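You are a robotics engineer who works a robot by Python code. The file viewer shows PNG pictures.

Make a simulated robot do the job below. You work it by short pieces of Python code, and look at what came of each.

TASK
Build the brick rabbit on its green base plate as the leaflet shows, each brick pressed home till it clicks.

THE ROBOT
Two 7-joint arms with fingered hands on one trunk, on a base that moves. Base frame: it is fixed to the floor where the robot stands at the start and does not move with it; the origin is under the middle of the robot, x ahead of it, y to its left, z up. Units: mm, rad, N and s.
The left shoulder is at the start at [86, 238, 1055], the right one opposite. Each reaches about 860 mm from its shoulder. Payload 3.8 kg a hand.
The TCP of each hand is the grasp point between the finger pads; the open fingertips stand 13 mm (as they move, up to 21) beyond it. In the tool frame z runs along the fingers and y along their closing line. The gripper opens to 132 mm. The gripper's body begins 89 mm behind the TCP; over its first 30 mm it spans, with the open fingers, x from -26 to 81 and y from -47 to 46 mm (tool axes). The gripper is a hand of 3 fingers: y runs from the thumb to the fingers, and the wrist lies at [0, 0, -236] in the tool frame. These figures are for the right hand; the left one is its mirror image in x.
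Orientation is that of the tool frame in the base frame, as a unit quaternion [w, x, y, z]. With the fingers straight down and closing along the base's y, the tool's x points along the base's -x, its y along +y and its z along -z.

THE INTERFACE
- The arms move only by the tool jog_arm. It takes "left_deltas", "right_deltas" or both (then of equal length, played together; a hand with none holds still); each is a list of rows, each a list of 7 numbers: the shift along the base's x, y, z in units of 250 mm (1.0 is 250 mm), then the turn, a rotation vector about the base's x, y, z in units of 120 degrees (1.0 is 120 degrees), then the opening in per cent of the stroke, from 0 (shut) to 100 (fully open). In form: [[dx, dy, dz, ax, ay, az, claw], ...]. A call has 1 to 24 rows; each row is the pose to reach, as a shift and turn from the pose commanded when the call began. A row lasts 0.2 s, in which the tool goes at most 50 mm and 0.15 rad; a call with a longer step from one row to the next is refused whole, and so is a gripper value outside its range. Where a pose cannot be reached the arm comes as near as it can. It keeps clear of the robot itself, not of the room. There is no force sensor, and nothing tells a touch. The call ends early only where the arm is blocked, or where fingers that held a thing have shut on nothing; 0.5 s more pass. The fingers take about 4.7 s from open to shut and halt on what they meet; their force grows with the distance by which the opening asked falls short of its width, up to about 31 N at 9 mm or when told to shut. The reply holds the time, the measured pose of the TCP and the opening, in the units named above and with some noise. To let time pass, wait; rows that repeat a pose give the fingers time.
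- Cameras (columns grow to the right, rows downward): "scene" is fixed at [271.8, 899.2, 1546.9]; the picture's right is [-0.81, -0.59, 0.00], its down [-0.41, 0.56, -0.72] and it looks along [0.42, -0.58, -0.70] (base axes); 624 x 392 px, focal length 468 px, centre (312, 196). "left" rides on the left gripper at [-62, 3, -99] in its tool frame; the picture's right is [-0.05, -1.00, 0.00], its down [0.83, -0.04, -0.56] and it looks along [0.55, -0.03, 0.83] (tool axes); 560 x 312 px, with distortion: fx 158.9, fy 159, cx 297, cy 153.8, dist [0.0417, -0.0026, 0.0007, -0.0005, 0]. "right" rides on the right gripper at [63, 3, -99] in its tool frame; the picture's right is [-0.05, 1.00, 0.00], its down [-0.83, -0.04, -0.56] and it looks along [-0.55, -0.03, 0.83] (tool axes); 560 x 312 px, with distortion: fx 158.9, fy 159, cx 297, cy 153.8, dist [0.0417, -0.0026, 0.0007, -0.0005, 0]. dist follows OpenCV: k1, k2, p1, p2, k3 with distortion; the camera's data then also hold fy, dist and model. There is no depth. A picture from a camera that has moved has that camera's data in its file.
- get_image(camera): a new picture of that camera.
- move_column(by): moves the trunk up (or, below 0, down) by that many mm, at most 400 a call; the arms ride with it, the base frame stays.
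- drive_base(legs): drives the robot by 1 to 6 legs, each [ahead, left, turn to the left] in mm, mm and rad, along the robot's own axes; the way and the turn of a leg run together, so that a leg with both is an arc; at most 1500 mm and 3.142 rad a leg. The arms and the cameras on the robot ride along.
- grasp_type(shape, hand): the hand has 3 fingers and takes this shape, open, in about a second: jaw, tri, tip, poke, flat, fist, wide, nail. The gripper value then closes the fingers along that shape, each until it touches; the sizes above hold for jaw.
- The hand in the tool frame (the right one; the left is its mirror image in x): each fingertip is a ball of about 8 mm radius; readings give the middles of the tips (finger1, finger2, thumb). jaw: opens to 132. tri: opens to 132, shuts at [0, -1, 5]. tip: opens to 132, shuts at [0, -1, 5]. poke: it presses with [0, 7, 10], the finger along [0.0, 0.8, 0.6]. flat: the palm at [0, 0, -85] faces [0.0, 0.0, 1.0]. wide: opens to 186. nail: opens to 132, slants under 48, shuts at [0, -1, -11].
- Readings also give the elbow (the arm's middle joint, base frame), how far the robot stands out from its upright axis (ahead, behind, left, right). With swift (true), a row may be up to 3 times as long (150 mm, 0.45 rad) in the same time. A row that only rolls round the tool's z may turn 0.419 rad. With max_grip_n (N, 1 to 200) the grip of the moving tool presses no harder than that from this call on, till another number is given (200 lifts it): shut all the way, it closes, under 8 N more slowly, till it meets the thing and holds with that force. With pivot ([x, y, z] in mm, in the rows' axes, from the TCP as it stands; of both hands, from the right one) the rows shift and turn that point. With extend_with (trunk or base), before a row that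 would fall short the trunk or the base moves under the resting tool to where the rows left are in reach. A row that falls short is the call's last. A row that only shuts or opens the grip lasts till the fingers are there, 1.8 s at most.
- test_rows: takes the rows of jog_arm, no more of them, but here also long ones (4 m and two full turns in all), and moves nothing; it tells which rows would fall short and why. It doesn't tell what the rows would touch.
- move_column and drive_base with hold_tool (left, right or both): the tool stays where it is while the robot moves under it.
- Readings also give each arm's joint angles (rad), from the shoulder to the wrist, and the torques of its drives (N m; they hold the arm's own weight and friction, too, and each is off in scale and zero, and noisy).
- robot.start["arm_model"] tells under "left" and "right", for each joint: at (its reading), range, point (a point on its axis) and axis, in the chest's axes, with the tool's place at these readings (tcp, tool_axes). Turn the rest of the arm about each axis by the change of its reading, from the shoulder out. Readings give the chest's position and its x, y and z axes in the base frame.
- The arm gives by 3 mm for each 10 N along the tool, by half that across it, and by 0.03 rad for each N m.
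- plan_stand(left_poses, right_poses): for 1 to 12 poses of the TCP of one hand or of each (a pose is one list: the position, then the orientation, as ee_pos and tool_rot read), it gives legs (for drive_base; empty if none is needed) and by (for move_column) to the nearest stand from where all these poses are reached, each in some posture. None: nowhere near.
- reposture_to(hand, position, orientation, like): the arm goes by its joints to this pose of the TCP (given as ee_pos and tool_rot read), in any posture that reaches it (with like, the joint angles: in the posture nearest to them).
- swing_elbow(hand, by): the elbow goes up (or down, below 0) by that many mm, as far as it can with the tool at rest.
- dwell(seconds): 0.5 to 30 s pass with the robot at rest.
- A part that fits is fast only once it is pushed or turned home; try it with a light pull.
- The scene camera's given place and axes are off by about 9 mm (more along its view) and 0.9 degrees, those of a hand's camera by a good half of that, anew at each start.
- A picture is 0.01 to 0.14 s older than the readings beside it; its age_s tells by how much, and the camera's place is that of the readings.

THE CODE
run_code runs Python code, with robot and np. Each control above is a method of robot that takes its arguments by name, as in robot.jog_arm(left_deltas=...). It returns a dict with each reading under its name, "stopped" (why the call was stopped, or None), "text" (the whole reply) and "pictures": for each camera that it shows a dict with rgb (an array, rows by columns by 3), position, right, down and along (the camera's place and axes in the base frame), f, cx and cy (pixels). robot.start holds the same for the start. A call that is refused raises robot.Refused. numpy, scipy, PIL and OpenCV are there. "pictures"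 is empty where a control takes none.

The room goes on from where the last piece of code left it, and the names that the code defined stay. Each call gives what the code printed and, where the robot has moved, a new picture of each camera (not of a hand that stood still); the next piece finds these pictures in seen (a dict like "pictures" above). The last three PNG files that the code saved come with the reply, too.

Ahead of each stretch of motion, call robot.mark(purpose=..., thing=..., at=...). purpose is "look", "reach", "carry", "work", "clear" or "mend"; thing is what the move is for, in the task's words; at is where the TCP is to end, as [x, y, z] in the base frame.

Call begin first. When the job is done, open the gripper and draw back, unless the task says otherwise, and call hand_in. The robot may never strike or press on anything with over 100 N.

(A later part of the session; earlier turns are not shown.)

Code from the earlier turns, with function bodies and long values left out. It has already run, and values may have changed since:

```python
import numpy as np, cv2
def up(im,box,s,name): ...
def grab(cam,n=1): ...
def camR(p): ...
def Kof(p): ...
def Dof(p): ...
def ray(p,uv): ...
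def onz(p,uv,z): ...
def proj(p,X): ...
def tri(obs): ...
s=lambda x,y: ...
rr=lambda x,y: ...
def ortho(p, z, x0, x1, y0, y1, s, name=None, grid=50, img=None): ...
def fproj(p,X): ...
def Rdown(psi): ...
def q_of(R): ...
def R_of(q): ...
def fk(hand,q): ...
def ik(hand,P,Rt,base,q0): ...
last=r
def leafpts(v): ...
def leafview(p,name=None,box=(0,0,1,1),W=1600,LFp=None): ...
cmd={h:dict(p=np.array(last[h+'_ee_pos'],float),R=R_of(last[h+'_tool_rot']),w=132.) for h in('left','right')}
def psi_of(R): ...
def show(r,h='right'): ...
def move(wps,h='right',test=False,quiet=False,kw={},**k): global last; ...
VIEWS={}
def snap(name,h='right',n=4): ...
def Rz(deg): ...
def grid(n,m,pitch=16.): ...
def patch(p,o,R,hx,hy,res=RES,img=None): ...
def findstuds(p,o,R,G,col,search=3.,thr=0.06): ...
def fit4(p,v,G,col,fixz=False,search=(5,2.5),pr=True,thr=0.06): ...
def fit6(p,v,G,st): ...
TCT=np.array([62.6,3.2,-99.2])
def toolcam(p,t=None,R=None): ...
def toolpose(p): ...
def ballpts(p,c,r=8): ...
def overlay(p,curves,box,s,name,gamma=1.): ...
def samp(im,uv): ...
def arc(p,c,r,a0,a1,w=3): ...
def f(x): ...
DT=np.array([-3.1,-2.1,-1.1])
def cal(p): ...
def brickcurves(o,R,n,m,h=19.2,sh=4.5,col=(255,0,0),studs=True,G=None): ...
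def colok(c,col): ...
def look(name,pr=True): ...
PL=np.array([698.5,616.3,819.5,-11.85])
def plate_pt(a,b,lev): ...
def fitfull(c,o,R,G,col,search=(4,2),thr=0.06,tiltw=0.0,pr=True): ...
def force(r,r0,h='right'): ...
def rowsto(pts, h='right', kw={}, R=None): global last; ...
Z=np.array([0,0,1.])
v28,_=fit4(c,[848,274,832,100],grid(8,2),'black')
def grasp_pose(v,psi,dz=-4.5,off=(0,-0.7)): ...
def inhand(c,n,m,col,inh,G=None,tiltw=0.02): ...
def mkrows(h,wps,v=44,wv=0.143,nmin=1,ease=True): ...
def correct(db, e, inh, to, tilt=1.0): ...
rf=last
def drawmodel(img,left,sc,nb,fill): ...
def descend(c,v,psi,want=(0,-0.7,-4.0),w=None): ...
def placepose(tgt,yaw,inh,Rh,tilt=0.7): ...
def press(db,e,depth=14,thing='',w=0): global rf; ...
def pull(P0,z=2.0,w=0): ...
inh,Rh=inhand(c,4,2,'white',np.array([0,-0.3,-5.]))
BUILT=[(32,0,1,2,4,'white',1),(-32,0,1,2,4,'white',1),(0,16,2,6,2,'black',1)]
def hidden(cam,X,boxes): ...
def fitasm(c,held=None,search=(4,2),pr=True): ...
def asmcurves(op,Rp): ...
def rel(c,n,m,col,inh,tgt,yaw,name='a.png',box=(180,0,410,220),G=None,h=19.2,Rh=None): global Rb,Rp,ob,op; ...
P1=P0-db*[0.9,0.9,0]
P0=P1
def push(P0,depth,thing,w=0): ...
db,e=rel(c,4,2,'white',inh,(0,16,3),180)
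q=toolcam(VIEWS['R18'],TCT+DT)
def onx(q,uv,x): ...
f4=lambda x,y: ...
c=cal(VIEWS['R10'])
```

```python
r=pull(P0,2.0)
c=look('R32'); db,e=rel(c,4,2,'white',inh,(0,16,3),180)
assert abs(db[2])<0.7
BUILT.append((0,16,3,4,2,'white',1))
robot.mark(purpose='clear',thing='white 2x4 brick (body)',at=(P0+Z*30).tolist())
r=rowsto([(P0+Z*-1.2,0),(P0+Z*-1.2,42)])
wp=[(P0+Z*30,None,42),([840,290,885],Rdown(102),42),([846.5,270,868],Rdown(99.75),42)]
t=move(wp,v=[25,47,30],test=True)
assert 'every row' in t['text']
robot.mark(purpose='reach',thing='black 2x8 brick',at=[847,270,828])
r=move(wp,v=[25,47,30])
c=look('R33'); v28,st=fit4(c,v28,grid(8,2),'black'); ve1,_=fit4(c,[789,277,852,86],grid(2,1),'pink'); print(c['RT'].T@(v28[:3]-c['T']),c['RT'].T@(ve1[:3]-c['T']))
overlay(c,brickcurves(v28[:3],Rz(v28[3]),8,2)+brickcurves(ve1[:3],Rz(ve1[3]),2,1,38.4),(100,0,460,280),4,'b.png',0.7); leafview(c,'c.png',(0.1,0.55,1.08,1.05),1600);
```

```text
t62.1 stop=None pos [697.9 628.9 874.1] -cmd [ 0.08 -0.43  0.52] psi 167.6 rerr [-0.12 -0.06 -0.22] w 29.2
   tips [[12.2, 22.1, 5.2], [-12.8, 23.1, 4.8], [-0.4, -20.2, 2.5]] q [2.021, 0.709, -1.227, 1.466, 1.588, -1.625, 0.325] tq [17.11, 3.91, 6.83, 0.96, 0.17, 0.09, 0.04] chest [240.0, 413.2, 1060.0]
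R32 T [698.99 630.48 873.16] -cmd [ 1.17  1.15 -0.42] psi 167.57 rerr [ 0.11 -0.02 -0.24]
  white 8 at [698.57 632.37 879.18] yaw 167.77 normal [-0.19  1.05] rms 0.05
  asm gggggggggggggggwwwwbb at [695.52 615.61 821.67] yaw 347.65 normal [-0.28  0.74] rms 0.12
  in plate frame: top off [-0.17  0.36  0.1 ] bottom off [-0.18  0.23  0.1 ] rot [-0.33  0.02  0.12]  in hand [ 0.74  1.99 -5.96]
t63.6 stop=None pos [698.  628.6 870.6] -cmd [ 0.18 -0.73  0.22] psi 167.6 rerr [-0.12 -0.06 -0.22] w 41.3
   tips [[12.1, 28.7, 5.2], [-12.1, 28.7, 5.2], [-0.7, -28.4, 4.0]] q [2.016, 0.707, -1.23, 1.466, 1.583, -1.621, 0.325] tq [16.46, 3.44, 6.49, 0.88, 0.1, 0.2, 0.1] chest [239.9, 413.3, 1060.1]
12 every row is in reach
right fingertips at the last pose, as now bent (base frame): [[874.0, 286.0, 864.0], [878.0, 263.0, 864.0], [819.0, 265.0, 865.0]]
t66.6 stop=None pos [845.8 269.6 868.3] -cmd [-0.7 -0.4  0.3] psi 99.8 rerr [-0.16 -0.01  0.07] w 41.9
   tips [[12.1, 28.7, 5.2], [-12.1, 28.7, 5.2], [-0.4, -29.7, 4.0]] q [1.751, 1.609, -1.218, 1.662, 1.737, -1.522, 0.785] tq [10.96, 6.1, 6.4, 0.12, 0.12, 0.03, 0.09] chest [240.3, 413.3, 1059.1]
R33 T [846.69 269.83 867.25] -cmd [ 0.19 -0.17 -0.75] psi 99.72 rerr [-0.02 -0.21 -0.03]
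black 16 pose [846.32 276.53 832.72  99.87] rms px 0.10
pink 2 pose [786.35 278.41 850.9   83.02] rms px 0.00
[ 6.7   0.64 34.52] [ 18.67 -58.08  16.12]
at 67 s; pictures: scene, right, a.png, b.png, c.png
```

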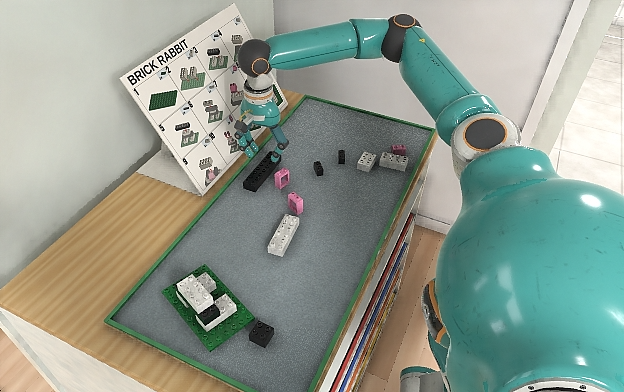

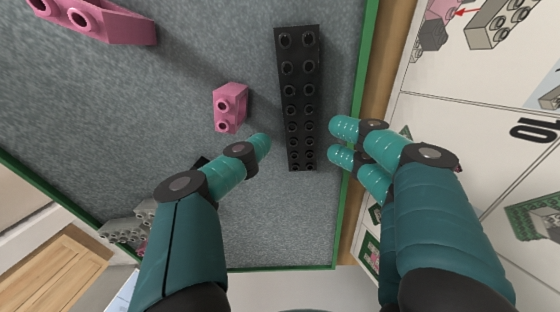

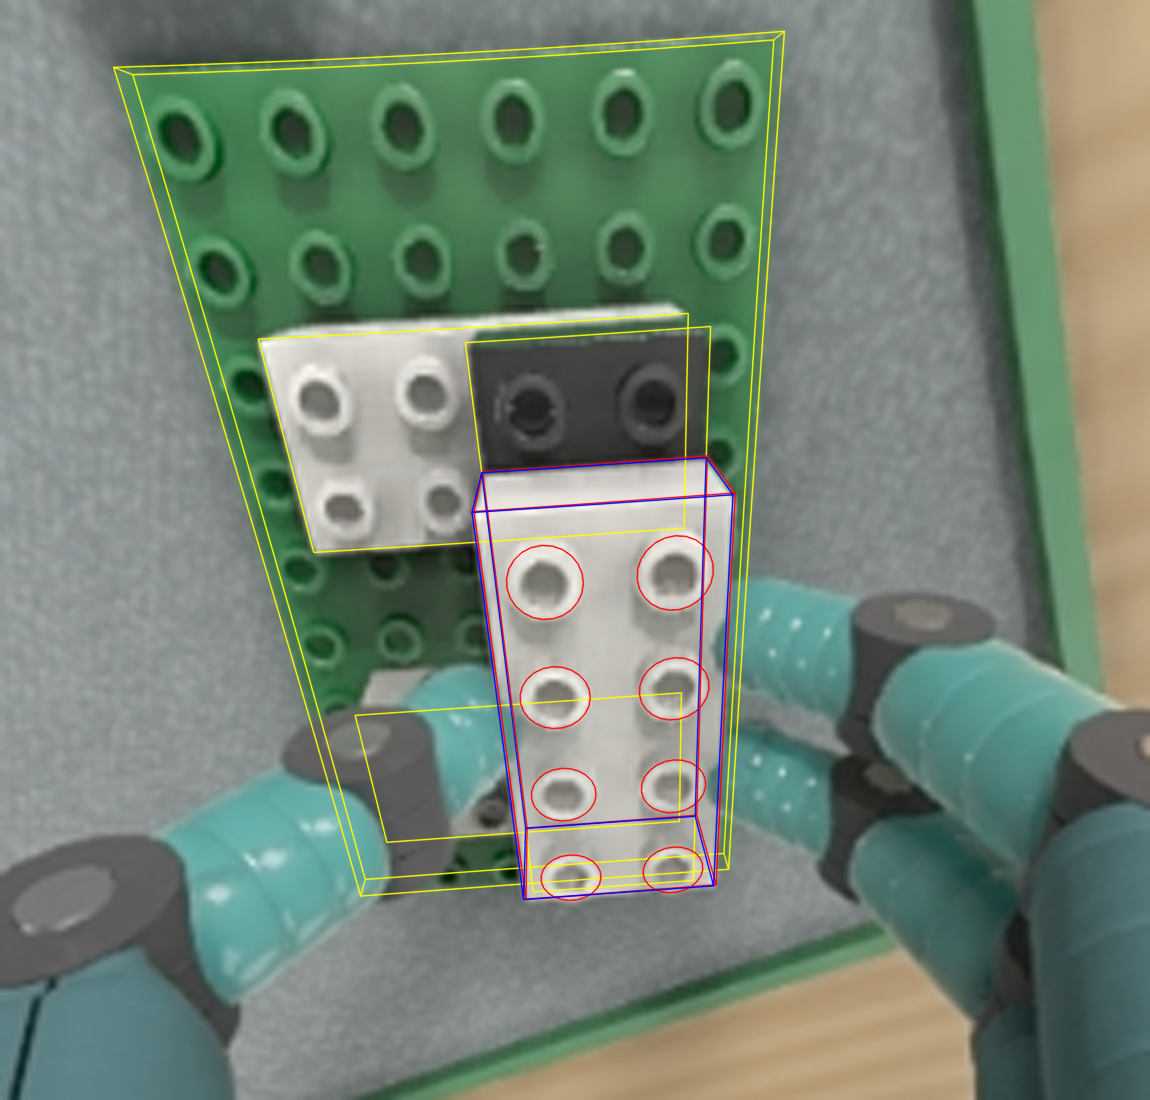

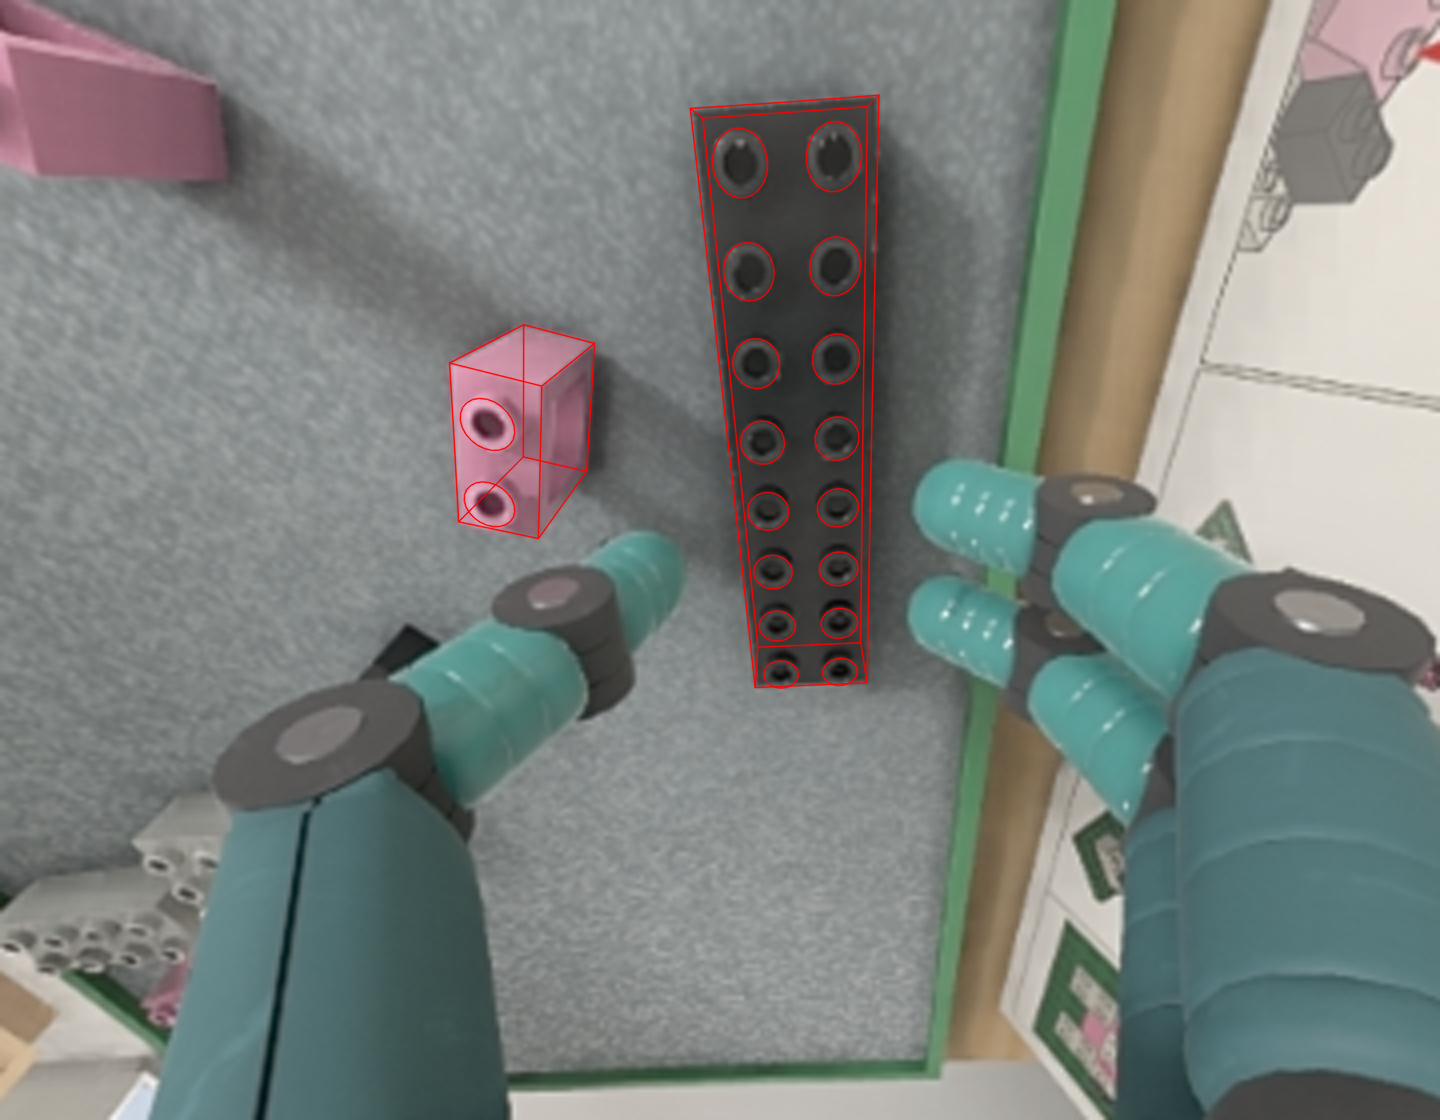

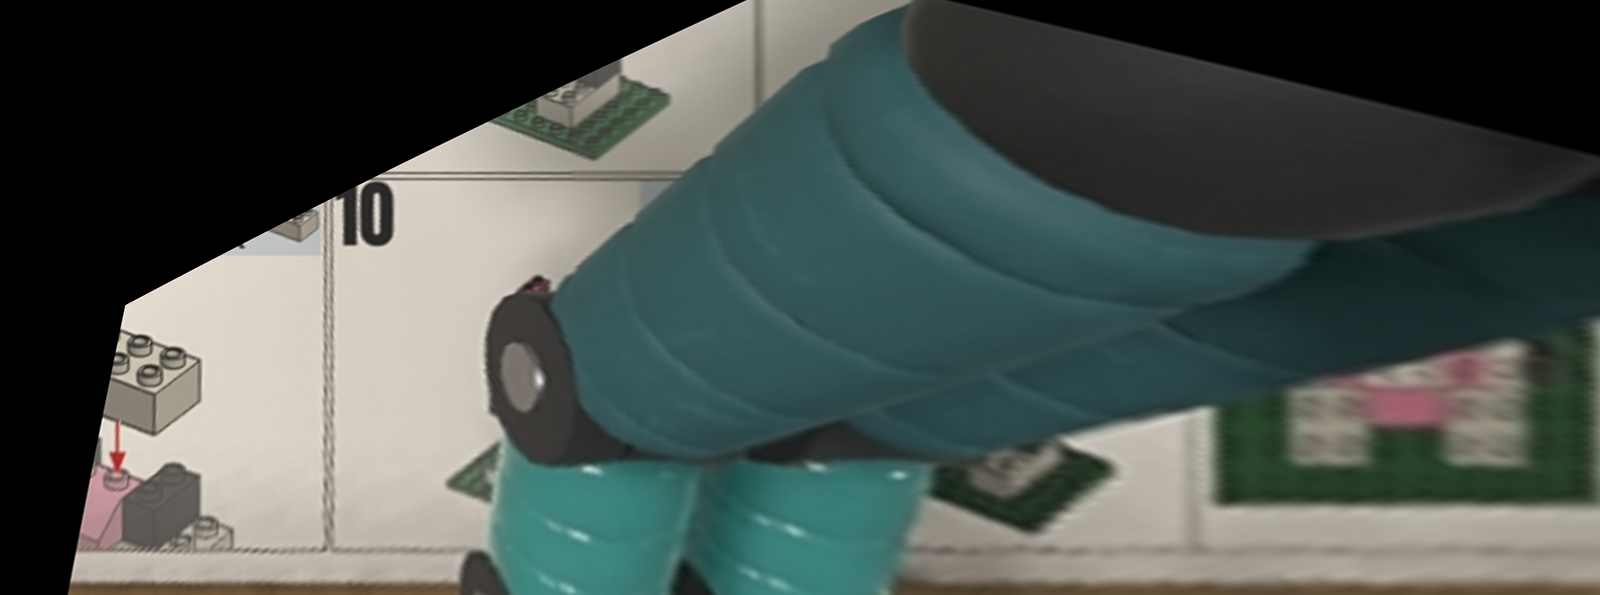

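```python
r=descend(c,v28,v28[3],(3,-0.6,-4.6))
c=look('R34'); inh,Rh=inhand(c,8,2,'black',np.array([3,-0.7,-4.5]))
assert np.linalg.norm(inh-[3,-.7,-4.5])<2.9
r=move([(None,None,0)])
c=look('R35'); inh,Rh=inhand(c,8,2,'black',np.array([inh[0],0.5,inh[2]-0.8]))
assert 24<r['right_gripper_width']<33
PL[:]=[695.1,615.9,819.8,-12.3]
T,Rt=placepose((0,16,4),180,inh,Rh,0.85); print(T)
BIAS=np.array([0.5,1.5,0])
robot.mark(purpose='carry',thing='black 2x8 brick',at=T.tolist())
r=move([(cmd['right']['p']+Z*55,None,0),(T+[4,-14,32],Rt,0),(T-BIAS+Z*8,Rt,0)],v=[28,47,14])
c=look('R36'); db,e=rel(c,8,2,'black',inh,(0,16,4),180)
```

```text
t67.7 stop=None pos [846.2 273.7 829.9] -cmd [-1.03 -0.15  1.03] psi 99.8 rerr [-0.16 -0.01 -0.07] w 41.9
   tips [[12.1, 28.7, 5.2], [-12.1, 28.7, 5.2], [-0.4, -29.7, 4.0]] q [1.682, 1.578, -1.236, 1.663, 1.7, -1.44, 0.798] tq [10.13, 7.62, 6.13, 0.3, 0.16, 0.25, 0.03] chest [240.3, 413.3, 1059.1]
R34 T [848.33 274.36 828.99] -cmd [1.09 0.51 0.11] psi 99.79 rerr [-0.06 -0.13 -0.09]
  black 16 at [846.93 276.66 833.09] yaw 99.96 normal [-0.31 -0.08] rms 0.12
  in hand [ 2.5  -0.98 -4.11] [-0.2   0.12 -0.16]
t69.0 stop=None pos [846.2 273.6 829.9] -cmd [-1.03 -0.25  1.03] psi 99.8 rerr [-0.16 -0.01 -0.07] w 27.8
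   tips [[12.3, 22.5, 5.1], [-11.4, 22.1, 4.9], [0.5, -20.1, 2.5]] q [1.682, 1.58, -1.236, 1.663, 1.7, -1.44, 0.798] tq [10.01, 6.81, 6.16, -0.04, 0.16, 0.16, 0.05] chest [240.3, 413.3, 1059.1]
R35 T [848.32 274.29 828.96] -cmd [1.09 0.44 0.09] psi 99.78 rerr [-0.04 -0.14 -0.1 ]
  black 16 at [848.79 276.96 833.88] yaw 100.22 normal [2.06 0.34] rms 0.12
  in hand [ 2.54  0.92 -4.92] [ 2.21  0.09 -0.44]
[700.82 630.23 891.66]
t72.3 stop=None pos [701.7 628.6 901.3] -cmd [ 1.38 -0.13  1.64] psi 167.3 rerr [ 0.1   0.15 -0.  ] w 27.5
   tips [[12.3, 22.5, 5.1], [-11.4, 22.1, 4.9], [0.5, -20.1, 2.5]] q [2.056, 0.709, -1.208, 1.422, 1.627, -1.663, 0.304] tq [17.03, 3.81, 6.5, 0.38, 0.05, 0.16, 0.04] chest [238.9, 413.8, 1061.0]
R36 T [702.26 630.11 900.32] -cmd [1.94 1.39 0.66] psi 167.17 rerr [ 0.05  0.18 -0.09]
  black 16 at [699.92 631.59 905.26] yaw 167.39 normal [0.05 0.61] rms 0.12
  asm gggggggww at [695.45 614.9  819.94] yaw 347.63 normal [0.05 0.05] rms 0.04
  in plate frame: top off [0.74 1.17 8.54] bottom off [0.78 0.94 8.54] rot [-0.54 -0.11 -0.24]  in hand [ 2.62  1.08 -4.9 ]
at 72 s; pictures: scene, right, a.png
```

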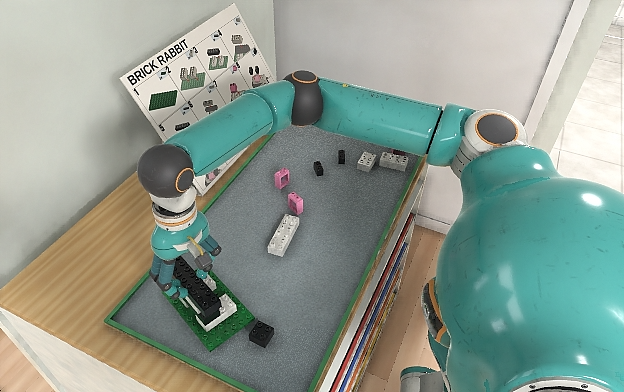

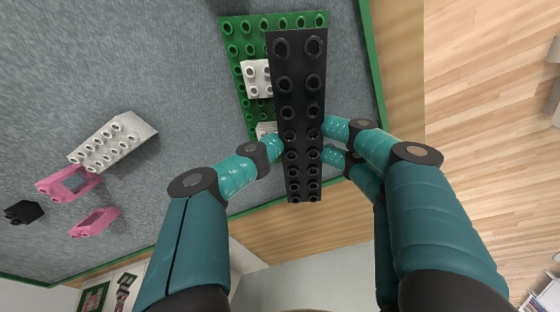

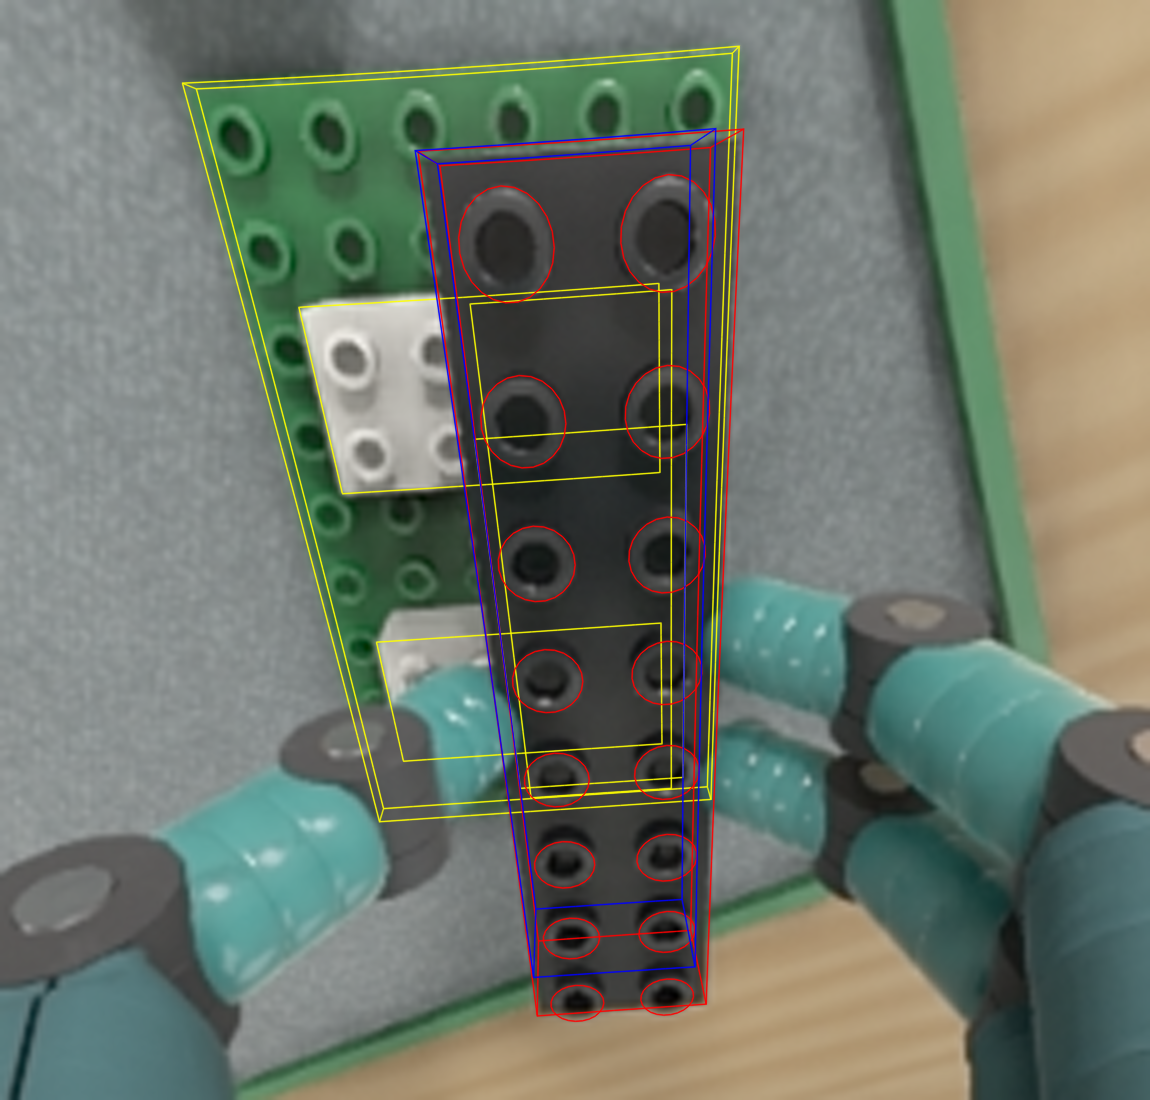

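```python
def seat(db,e,w=0,to=1.0):
    global rf
    rf=last; P0=cmd['right']['p']-db*[.9,.9,1]; R=Rz(-0.8*e[2])@cmd['right']['R']
    rowsto([(P0+Z*z,w) for z in([6] if db[2]>6.5 else [])+[3.5,to]],R=R); return P0
P0=seat(db,e)
c=look('R37'); db,e=rel(c,8,2,'black',inh,(0,16,4),180)
assert np.linalg.norm(db[:2])<1.0 and db[2]<4.1
push(P0,15,'black 2x8 brick')
c=look('R38'); db,e=rel(c,8,2,'black',inh,(0,16,4),180)
```

```text
t73.2 stop=None pos [700.8 628.8 896. ] -cmd [1.35 0.76 3.88] psi 167.3 rerr [ 0.09  0.04 -0.2 ] w 27.6
   tips [[12.3, 22.5, 5.1], [-11.4, 22.1, 4.9], [0.5, -20.1, 2.5]] q [2.047, 0.707, -1.21, 1.431, 1.62, -1.655, 0.309] tq [12.32, 3.63, 4.13, 1.09, 0.01, 0.17, 0.01] chest [238.6, 413.7, 1061.1]
R37 T [699.29 631.37 894.69] -cmd [-0.16  3.33  2.57] psi 167.18 rerr [ 0.19 -0.01 -0.27]
  black 16 at [696.96 632.74 899.89] yaw 167.46 normal [-0.07  0.37] rms 0.12
  asm gggggggww at [693.99 615.55 818.29] yaw 347.68 normal [-0.12  0.12] rms 0.05
  in plate frame: top off [-0.56  1.29  4.82] bottom off [-0.56  1.19  4.82] rot [-0.25 -0.   -0.22]  in hand [ 2.57  1.01 -5.17]
Traceback (most recent call last):
  File "code42", line 8, in <module>
    assert np.linalg.norm(db[:2])<1.0 and db[2]<4.1
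           ^^^^^^^^^^^^^^^^^^^^^^^^^^^^^^^^^^^^^^^^
AssertionError
at 73 s; pictures: scene, right, a.png
```

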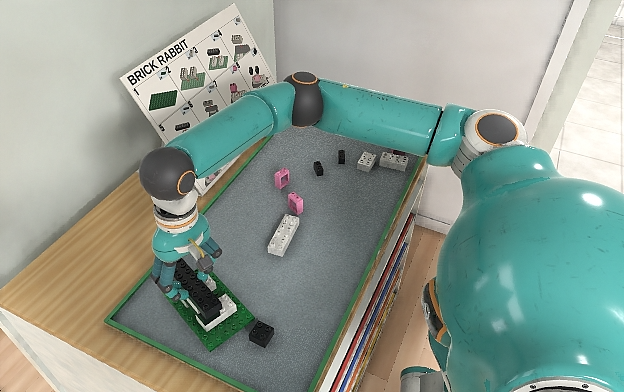

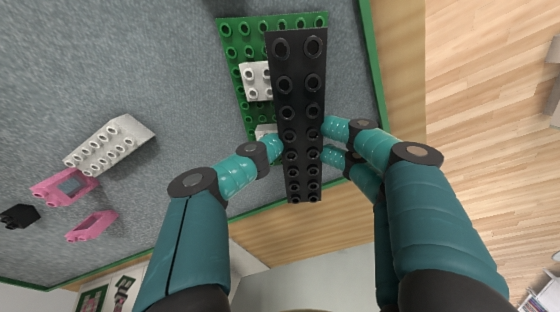

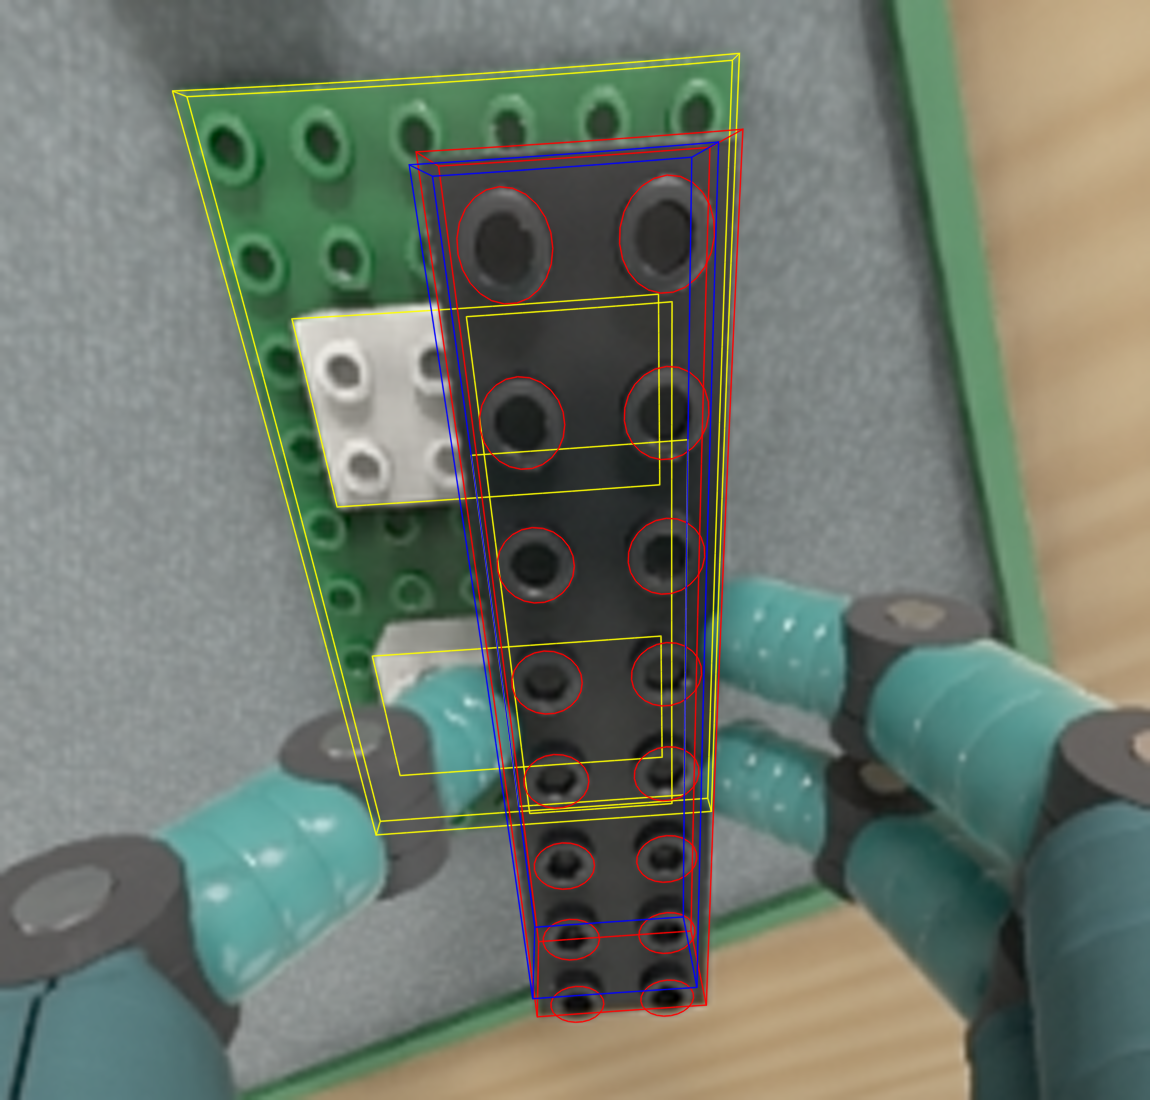

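```python
def nudge(P0,db,e,w=0,k=1.0):
    P1=P0-db*[k,k,0]; rowsto([((P0+P1)/2+Z*3.8,w),(P1+Z*3.5,w),(P1+Z*1,w)],R=Rz(-0.6*e[2])@cmd['right']['R']); return P1
P0=nudge(P0,db,e)
c=look('R38'); db,e=rel(c,8,2,'black',inh,(0,16,4),180)
if np.linalg.norm(db[:2])<1.0 and db[2]<4.2:
    push(P0,15,'black 2x8 brick')
    c=look('R39'); db,e=rel(c,8,2,'black',inh,(0,16,4),180)
```

```text
t74.0 stop=None pos [700.5 627.1 895.7] -cmd [0.75 0.35 3.58] psi 167.7 rerr [0.2  0.02 0.13] w 27.6
   tips [[12.3, 22.5, 5.1], [-11.4, 22.1, 4.9], [0.5, -20.1, 2.5]] q [2.042, 0.717, -1.206, 1.447, 1.618, -1.653, 0.305] tq [13.36, 3.88, 4.46, 0.23, -0.18, -0.25, 0.01] chest [238.6, 413.8, 1061.0]
R38 T [700.65 627.9  894.33] -cmd [0.9  1.15 2.21] psi 167.65 rerr [0.32 0.02 0.06]
  black 16 at [698.3  629.17 899.44] yaw 167.95 normal [-0.08 -0.4 ] rms 0.13
  asm gggggggww at [694.93 613.39 818.68] yaw 347.96 normal [-0.15  0.15] rms 0.05
  in plate frame: top off [ 0.27 -0.02  3.99] bottom off [0.19 0.19 4.  ] rot [ 0.52  0.19 -0.01]  in hand [ 2.56  0.94 -5.08]
t75.1 stop=None pos [700.1 626.6 890.8] -cmd [ 0.35 -0.15 14.68] psi 167.7 rerr [ 0.51 -0.36  0.12] w 29.1
   tips [[11.9, 22.3, 3.4], [-12.0, 21.9, 3.9], [0.5, -20.1, 2.5]] q [2.03, 0.717, -1.204, 1.452, 1.604, -1.642, 0.305] tq [4.23, 1.18, -1.98, 1.18, -0.1, 0.4, 0.08] chest [236.0, 412.7, 1061.7]
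F [  0.87   2.12 -26.68]
R39 T [700.2  628.25 890.22] -cmd [ 0.45  1.5  14.1 ] psi 167.67 rerr [ 0.74 -0.24  0.09]
  black 16 at [697.86 629.62 896.8 ] yaw 167.97 normal [-0.14 -0.36] rms 0.14
  asm gggggggww at [694.45 613.87 819.59] yaw 348.03 normal [-0.15  0.14] rms 0.03
  in plate frame: top off [ 0.3  -0.02  0.44] bottom off [0.25 0.19 0.44] rot [ 0.49  0.12 -0.05]  in hand [ 2.57  1.15 -6.54]
at 75 s; pictures: scene, right, a.png
```

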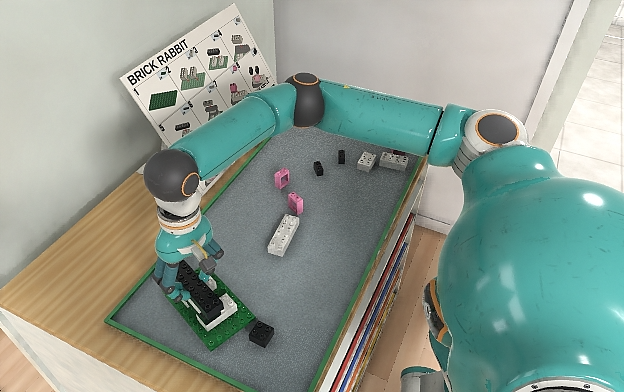

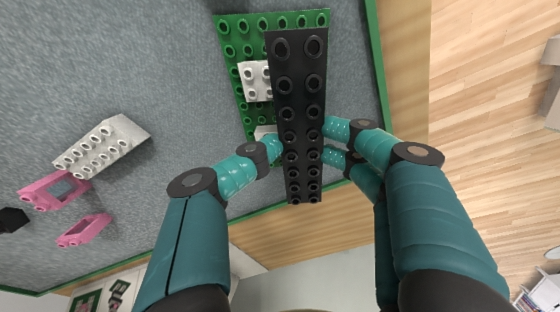

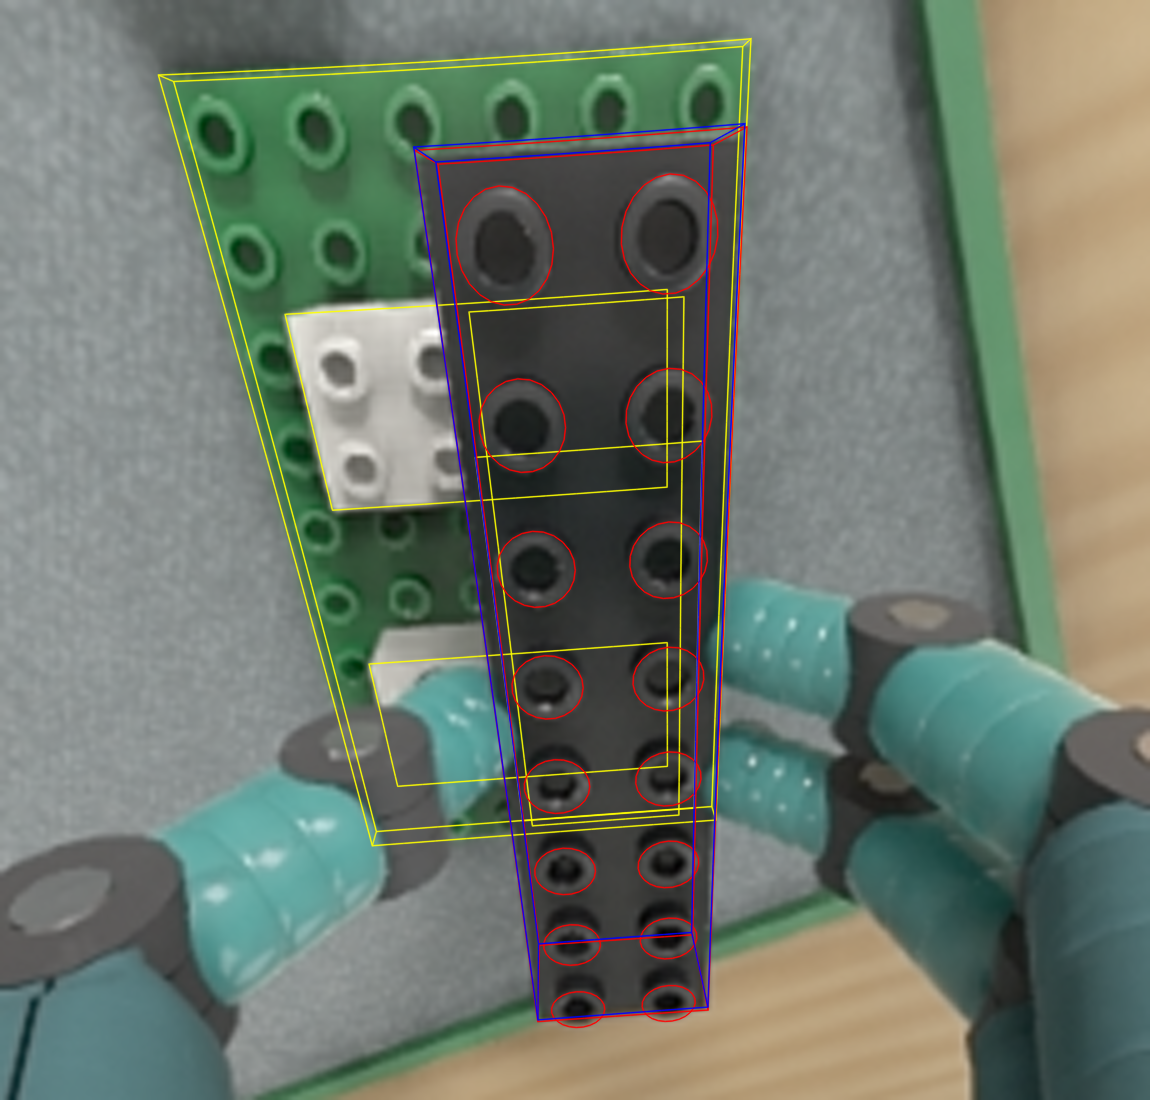

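```python
vW,_=fit4(cal(VIEWS['R13']),[678,405,833,106],grid(6,2),'white')
r=pull(P0,2.0)
c=look('R40'); db,e=rel(c,8,2,'black',inh,(0,16,4),180)
assert abs(db[2])<0.9
BUILT.append((0,16,4,8,2,'black',1))
robot.mark(purpose='clear',thing='black 2x8 brick',at=(P0+Z*30).tolist())
r=rowsto([(P0+Z*-1.0,0),(P0+Z*-1.0,44)])
wp=[(P0+Z*30,None,44),([686,520,915],Rdown(138),44),([vW[0]-.5,vW[1]-1,868],Rdown(vW[3]),44)]
t=move(wp,v=[25,47,40],test=True)
assert 'every row' in t['text']
robot.mark(purpose='reach',thing='white 2x6 brick',at=[vW[0],vW[1],828])
r=move(wp,v=[25,47,40])
c=look('R41'); vW,st=fit4(c,vW,grid(6,2),'white'); print(c['RT'].T@(vW[:3]-c['T']))
overlay(c,brickcurves(vW[:3],Rz(vW[3]),6,2),(100,0,460,312),4,'b.png',0.7);
```

```text
white 12 pose [682.63 404.28 833.43 105.74] rms px 0.08
t76.0 stop=None pos [699.7 626.5 893.2] -cmd [-0.05 -0.25  0.08] psi 167.7 rerr [ 0.08 -0.08  0.13] w 28.6
   tips [[11.4, 21.8, 4.2], [-12.0, 22.2, 5.4], [0.5, -20.1, 2.5]] q [2.035, 0.716, -1.201, 1.45, 1.613, -1.656, 0.307] tq [17.35, 4.7, 6.84, 0.58, 0.2, 0.16, 0.02] chest [238.4, 413.8, 1060.6]
R40 T [700.15 627.38 892.32] -cmd [ 0.39  0.63 -0.8 ] psi 167.72 rerr [0.21 0.14 0.13]
  black 16 at [697.87 629.07 897.76] yaw 167.89 normal [0.15 0.11] rms 0.11
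  asm gggggggww at [694.26 612.81 820.38] yaw 347.91 normal [0.07 0.4 ] rms 0.05
  in plate frame: top off [0.15 0.11 0.7 ] bottom off [0.09 0.22 0.7 ] rot [ 0.27  0.14 -0.02]  in hand [ 2.59  1.37 -5.39]
t77.5 stop=None pos [700.7 626.6 892.5] -cmd [ 0.95 -0.15  2.38] psi 167.7 rerr [ 0.08 -0.08  0.13] w 43.5
   tips [[11.6, 29.2, 4.4], [-11.8, 28.7, 4.5], [-0.9, -29.7, 4.6]] q [2.032, 0.716, -1.201, 1.45, 1.609, -1.655, 0.307] tq [16.63, 3.95, 6.32, 0.59, 0.12, 0.16, 0.02] chest [238.3, 413.7, 1060.8]
10 every row is in reach
right fingertips at the last pose, as now bent (base frame): [[708.0, 423.0, 864.0], [714.0, 399.0, 864.0], [654.0, 395.0, 865.0]]
t80.0 stop=None pos [682.8 405.  868.9] -cmd [0.67 1.72 0.9 ] psi 105.8 rerr [-0.11  0.23  0.11] w 44.2
   tips [[11.6, 29.2, 4.4], [-11.8, 30.7, 5.3], [0.3, -30.7, 3.9]] q [1.855, 1.391, -1.182, 2.15, 1.721, -1.555, 1.398] tq [11.4, 3.62, 5.97, 0.06, 0.23, 0.06, 0.03] chest [239.9, 413.7, 1059.6]
R41 T [683.32 404.94 867.59] -cmd [ 1.19  1.67 -0.41] psi 105.81 rerr [0.09 0.1  0.08]
white 12 pose [683.44 405.54 831.47 105.66] rms px 0.10
[ 0.47  0.33 36.11]
at 80 s; pictures: scene, right, a.png, b.png
```

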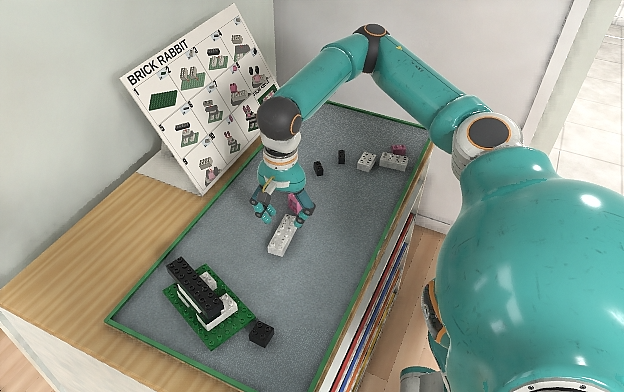

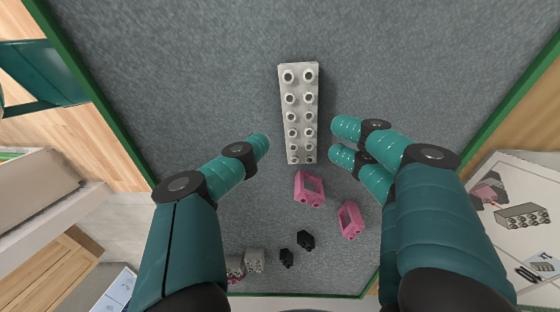

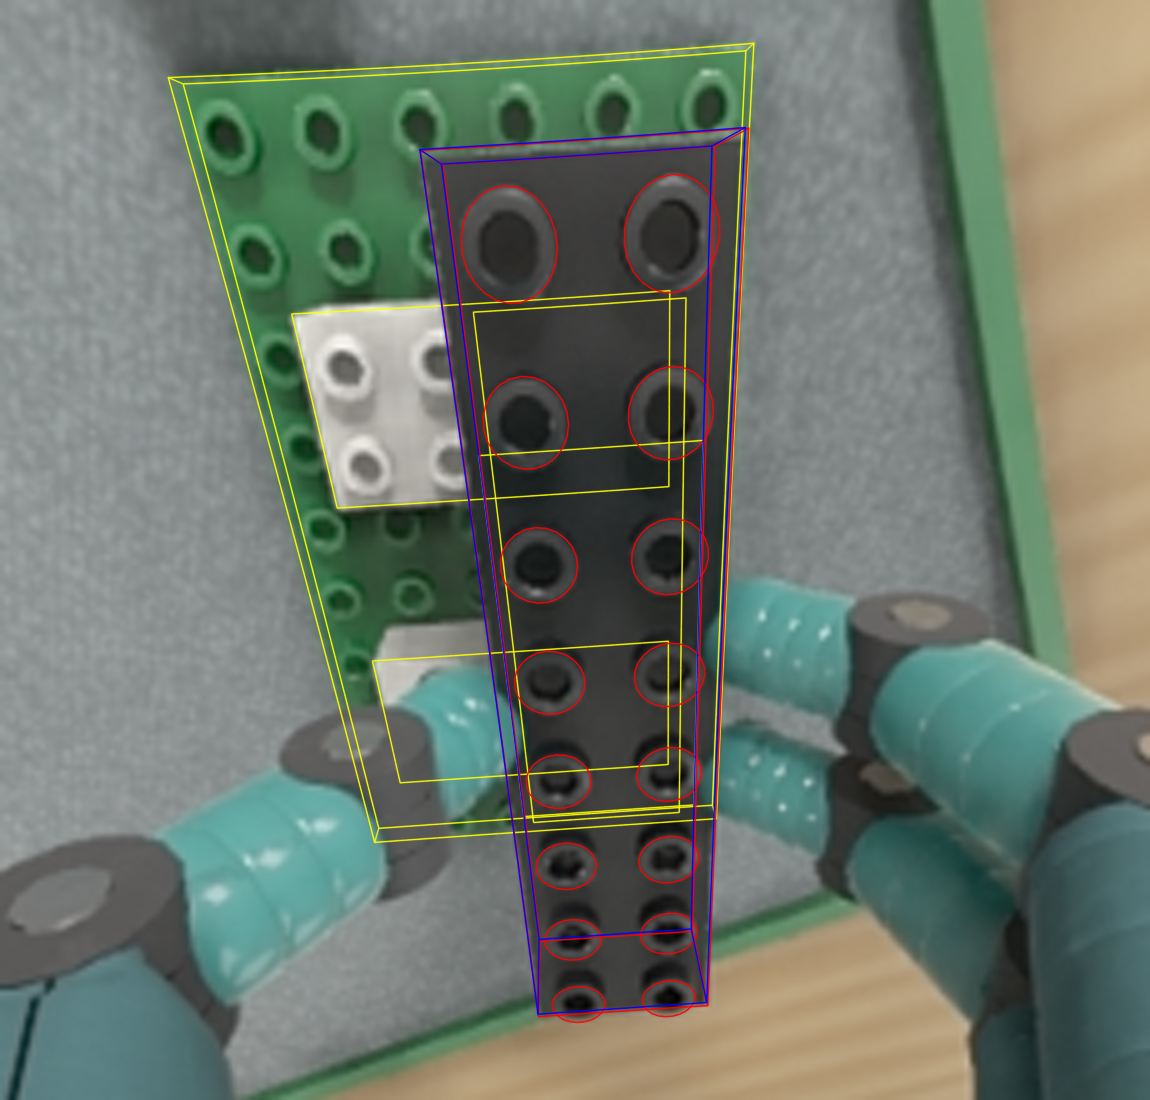

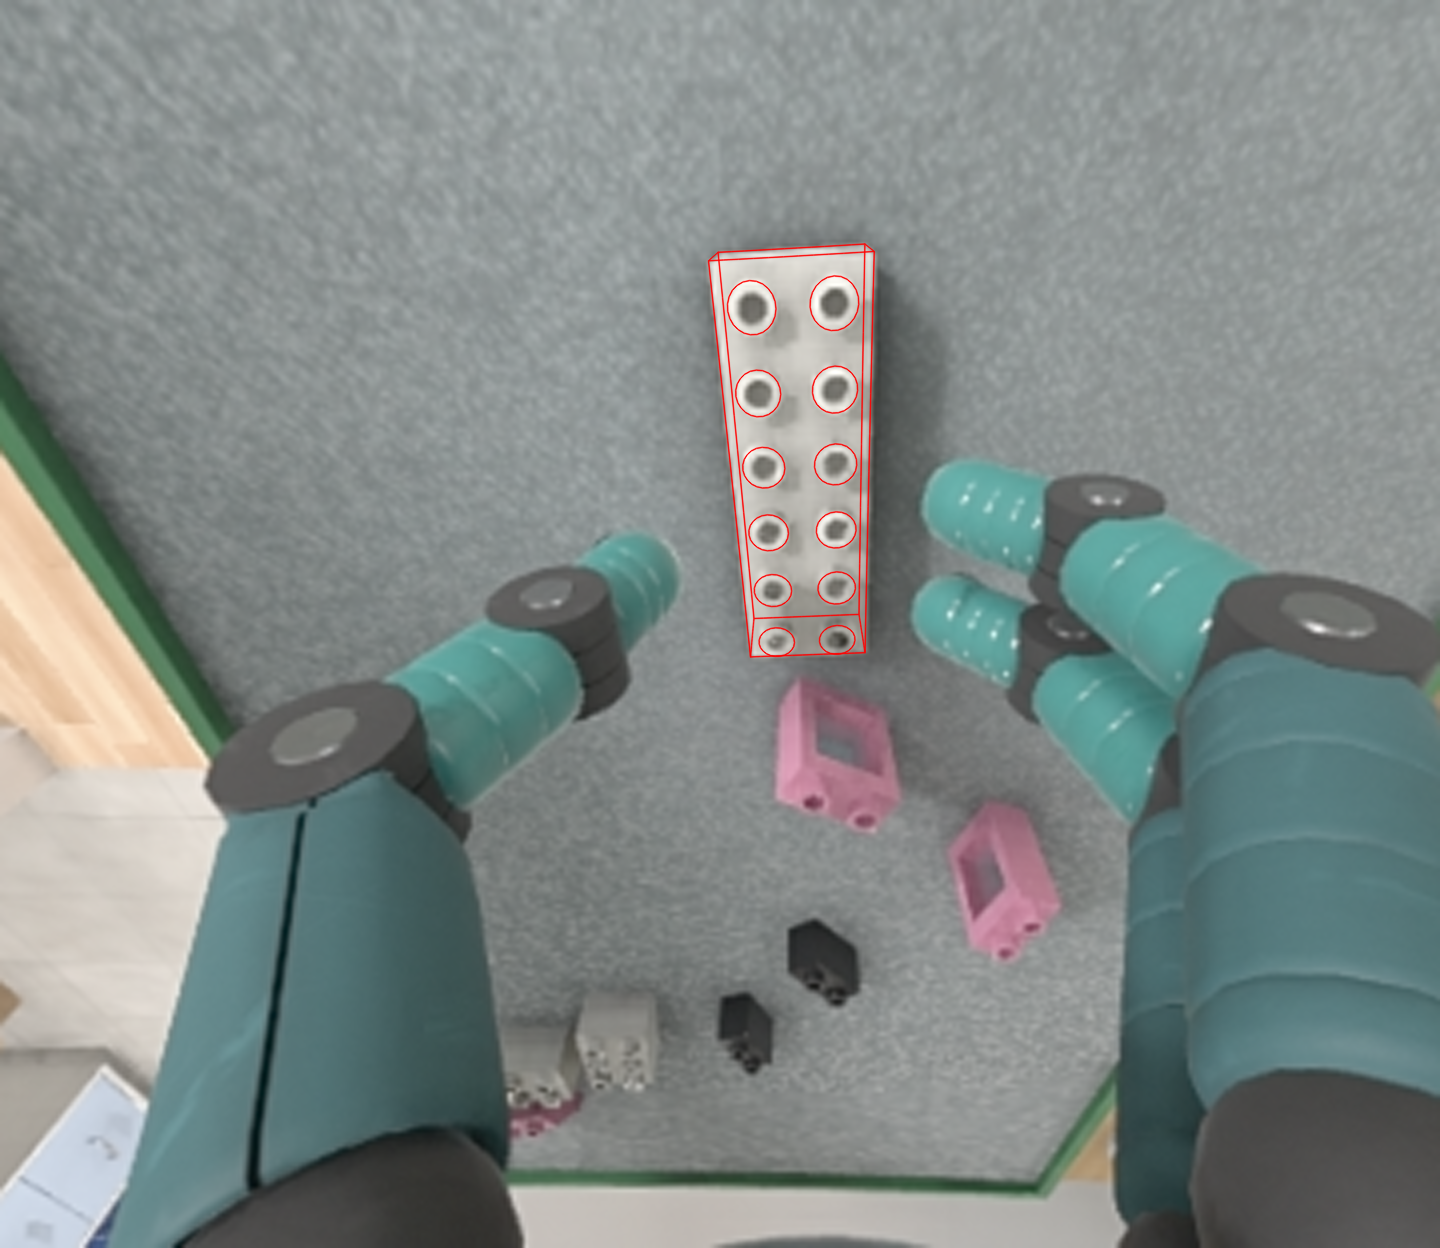

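```python
r=descend(c,vW,vW[3],(0,-0.4,-4.8))
c=look('R42'); inh,Rh=inhand(c,6,2,'white',np.array([0,-0.5,-4.7]))
assert np.linalg.norm(inh-[0,-.5,-4.7])<2.9
r=move([(None,None,0)])
c=look('R43'); inh,Rh=inhand(c,6,2,'white',np.array([inh[0],0.5,inh[2]-0.8]))
assert 24<r['right_gripper_width']<33
PL[:]=[694.7,613.4,819.5,-12.05]
T,Rt=placepose((0,16,5),180,inh,Rh,0.9); print(T)
BIAS=np.array([0.8,1.7,0])
robot.mark(purpose='carry',thing='white 2x6 brick',at=T.tolist())
r=move([(cmd['right']['p']+[0,4,45],None,0),([690,525,935],Rdown(142),0),(T+[0,-12,28],Rt,0),(T-BIAS+Z*8,Rt,0)],v=[25,47,44,14])
c=look('R44'); db,e=rel(c,6,2,'white',inh,(0,16,5),180)
```

```text
t81.0 stop=None pos [683.6 404.9 826.5] -cmd [ 0.96  0.92 -0.59] psi 105.8 rerr [-0.14  0.39  0.23] w 44.2
   tips [[11.6, 29.2, 4.4], [-11.8, 30.7, 5.3], [0.3, -30.7, 3.9]] q [1.772, 1.363, -1.22, 2.154, 1.621, -1.489, 1.405] tq [10.57, 5.43, 6.0, 0.93, 0.14, 0.24, 0.06] chest [239.9, 413.7, 1059.6]
R42 T [684.12 405.06 826.2 ] -cmd [ 1.47  1.08 -0.89] psi 105.84 rerr [0.03 0.28 0.22]
  white 12 at [683.04 404.09 832.94] yaw 105.71 normal [ 0.24 -0.  ] rms 0.07
  in hand [-0.62 -1.33 -6.74] [-0.04 -0.04  0.13]
t82.6 stop=None pos [683.6 404.8 826.8] -cmd [ 0.96  0.82 -0.29] psi 105.8 rerr [-0.11  0.23  0.23] w 27.4
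   tips [[12.1, 21.8, 5.0], [-12.8, 21.7, 4.7], [-0.5, -19.8, 3.3]] q [1.773, 1.365, -1.218, 2.154, 1.621, -1.489, 1.405] tq [10.34, 4.17, 6.0, 0.71, 0.1, 0.15, 0.08] chest [239.9, 413.6, 1059.6]
R43 T [684.2  405.02 826.47] -cmd [ 1.56  1.04 -0.62] psi 105.83 rerr [0.07 0.23 0.21]
  white 12 at [685.44 405.03 833.99] yaw 105.66 normal [2.36 0.61] rms 0.10
  in hand [-0.31  1.17 -7.52] [ 2.24 -0.07  0.18]
[697.54 628.22 907.94]
t85.7 stop=None pos [698.  627.  916.8] -cmd [1.26 0.48 0.86] psi 168.2 rerr [ 0.02 -0.32  0.04] w 27.5
   tips [[12.1, 21.8, 5.0], [-12.8, 21.7, 4.7], [-0.5, -19.8, 3.3]] q [2.077, 0.719, -1.185, 1.44, 1.641, -1.691, 0.302] tq [16.65, 4.68, 6.5, 1.3, 0.12, 0.3, 0.14] chest [238.4, 414.1, 1059.0]
R44 T [697.96 627.83 915.92] -cmd [ 1.22  1.31 -0.02] psi 168.26 rerr [ 0.1  -0.24  0.13]
  white 12 at [698.33 628.97 923.64] yaw 168.03 normal [-0.15 -0.25] rms 0.06
  asm gggggggggggwwwbb at [694.19 612.55 819.5 ] yaw 347.89 normal [-0.02  0.09] rms 0.14
  in plate frame: top off [0.67 0.75 8.17] bottom off [0.69 0.9  8.17] rot [ 0.36 -0.06  0.15]  in hand [-0.15  1.47 -7.67]
at 86 s; pictures: scene, right, a.png
```

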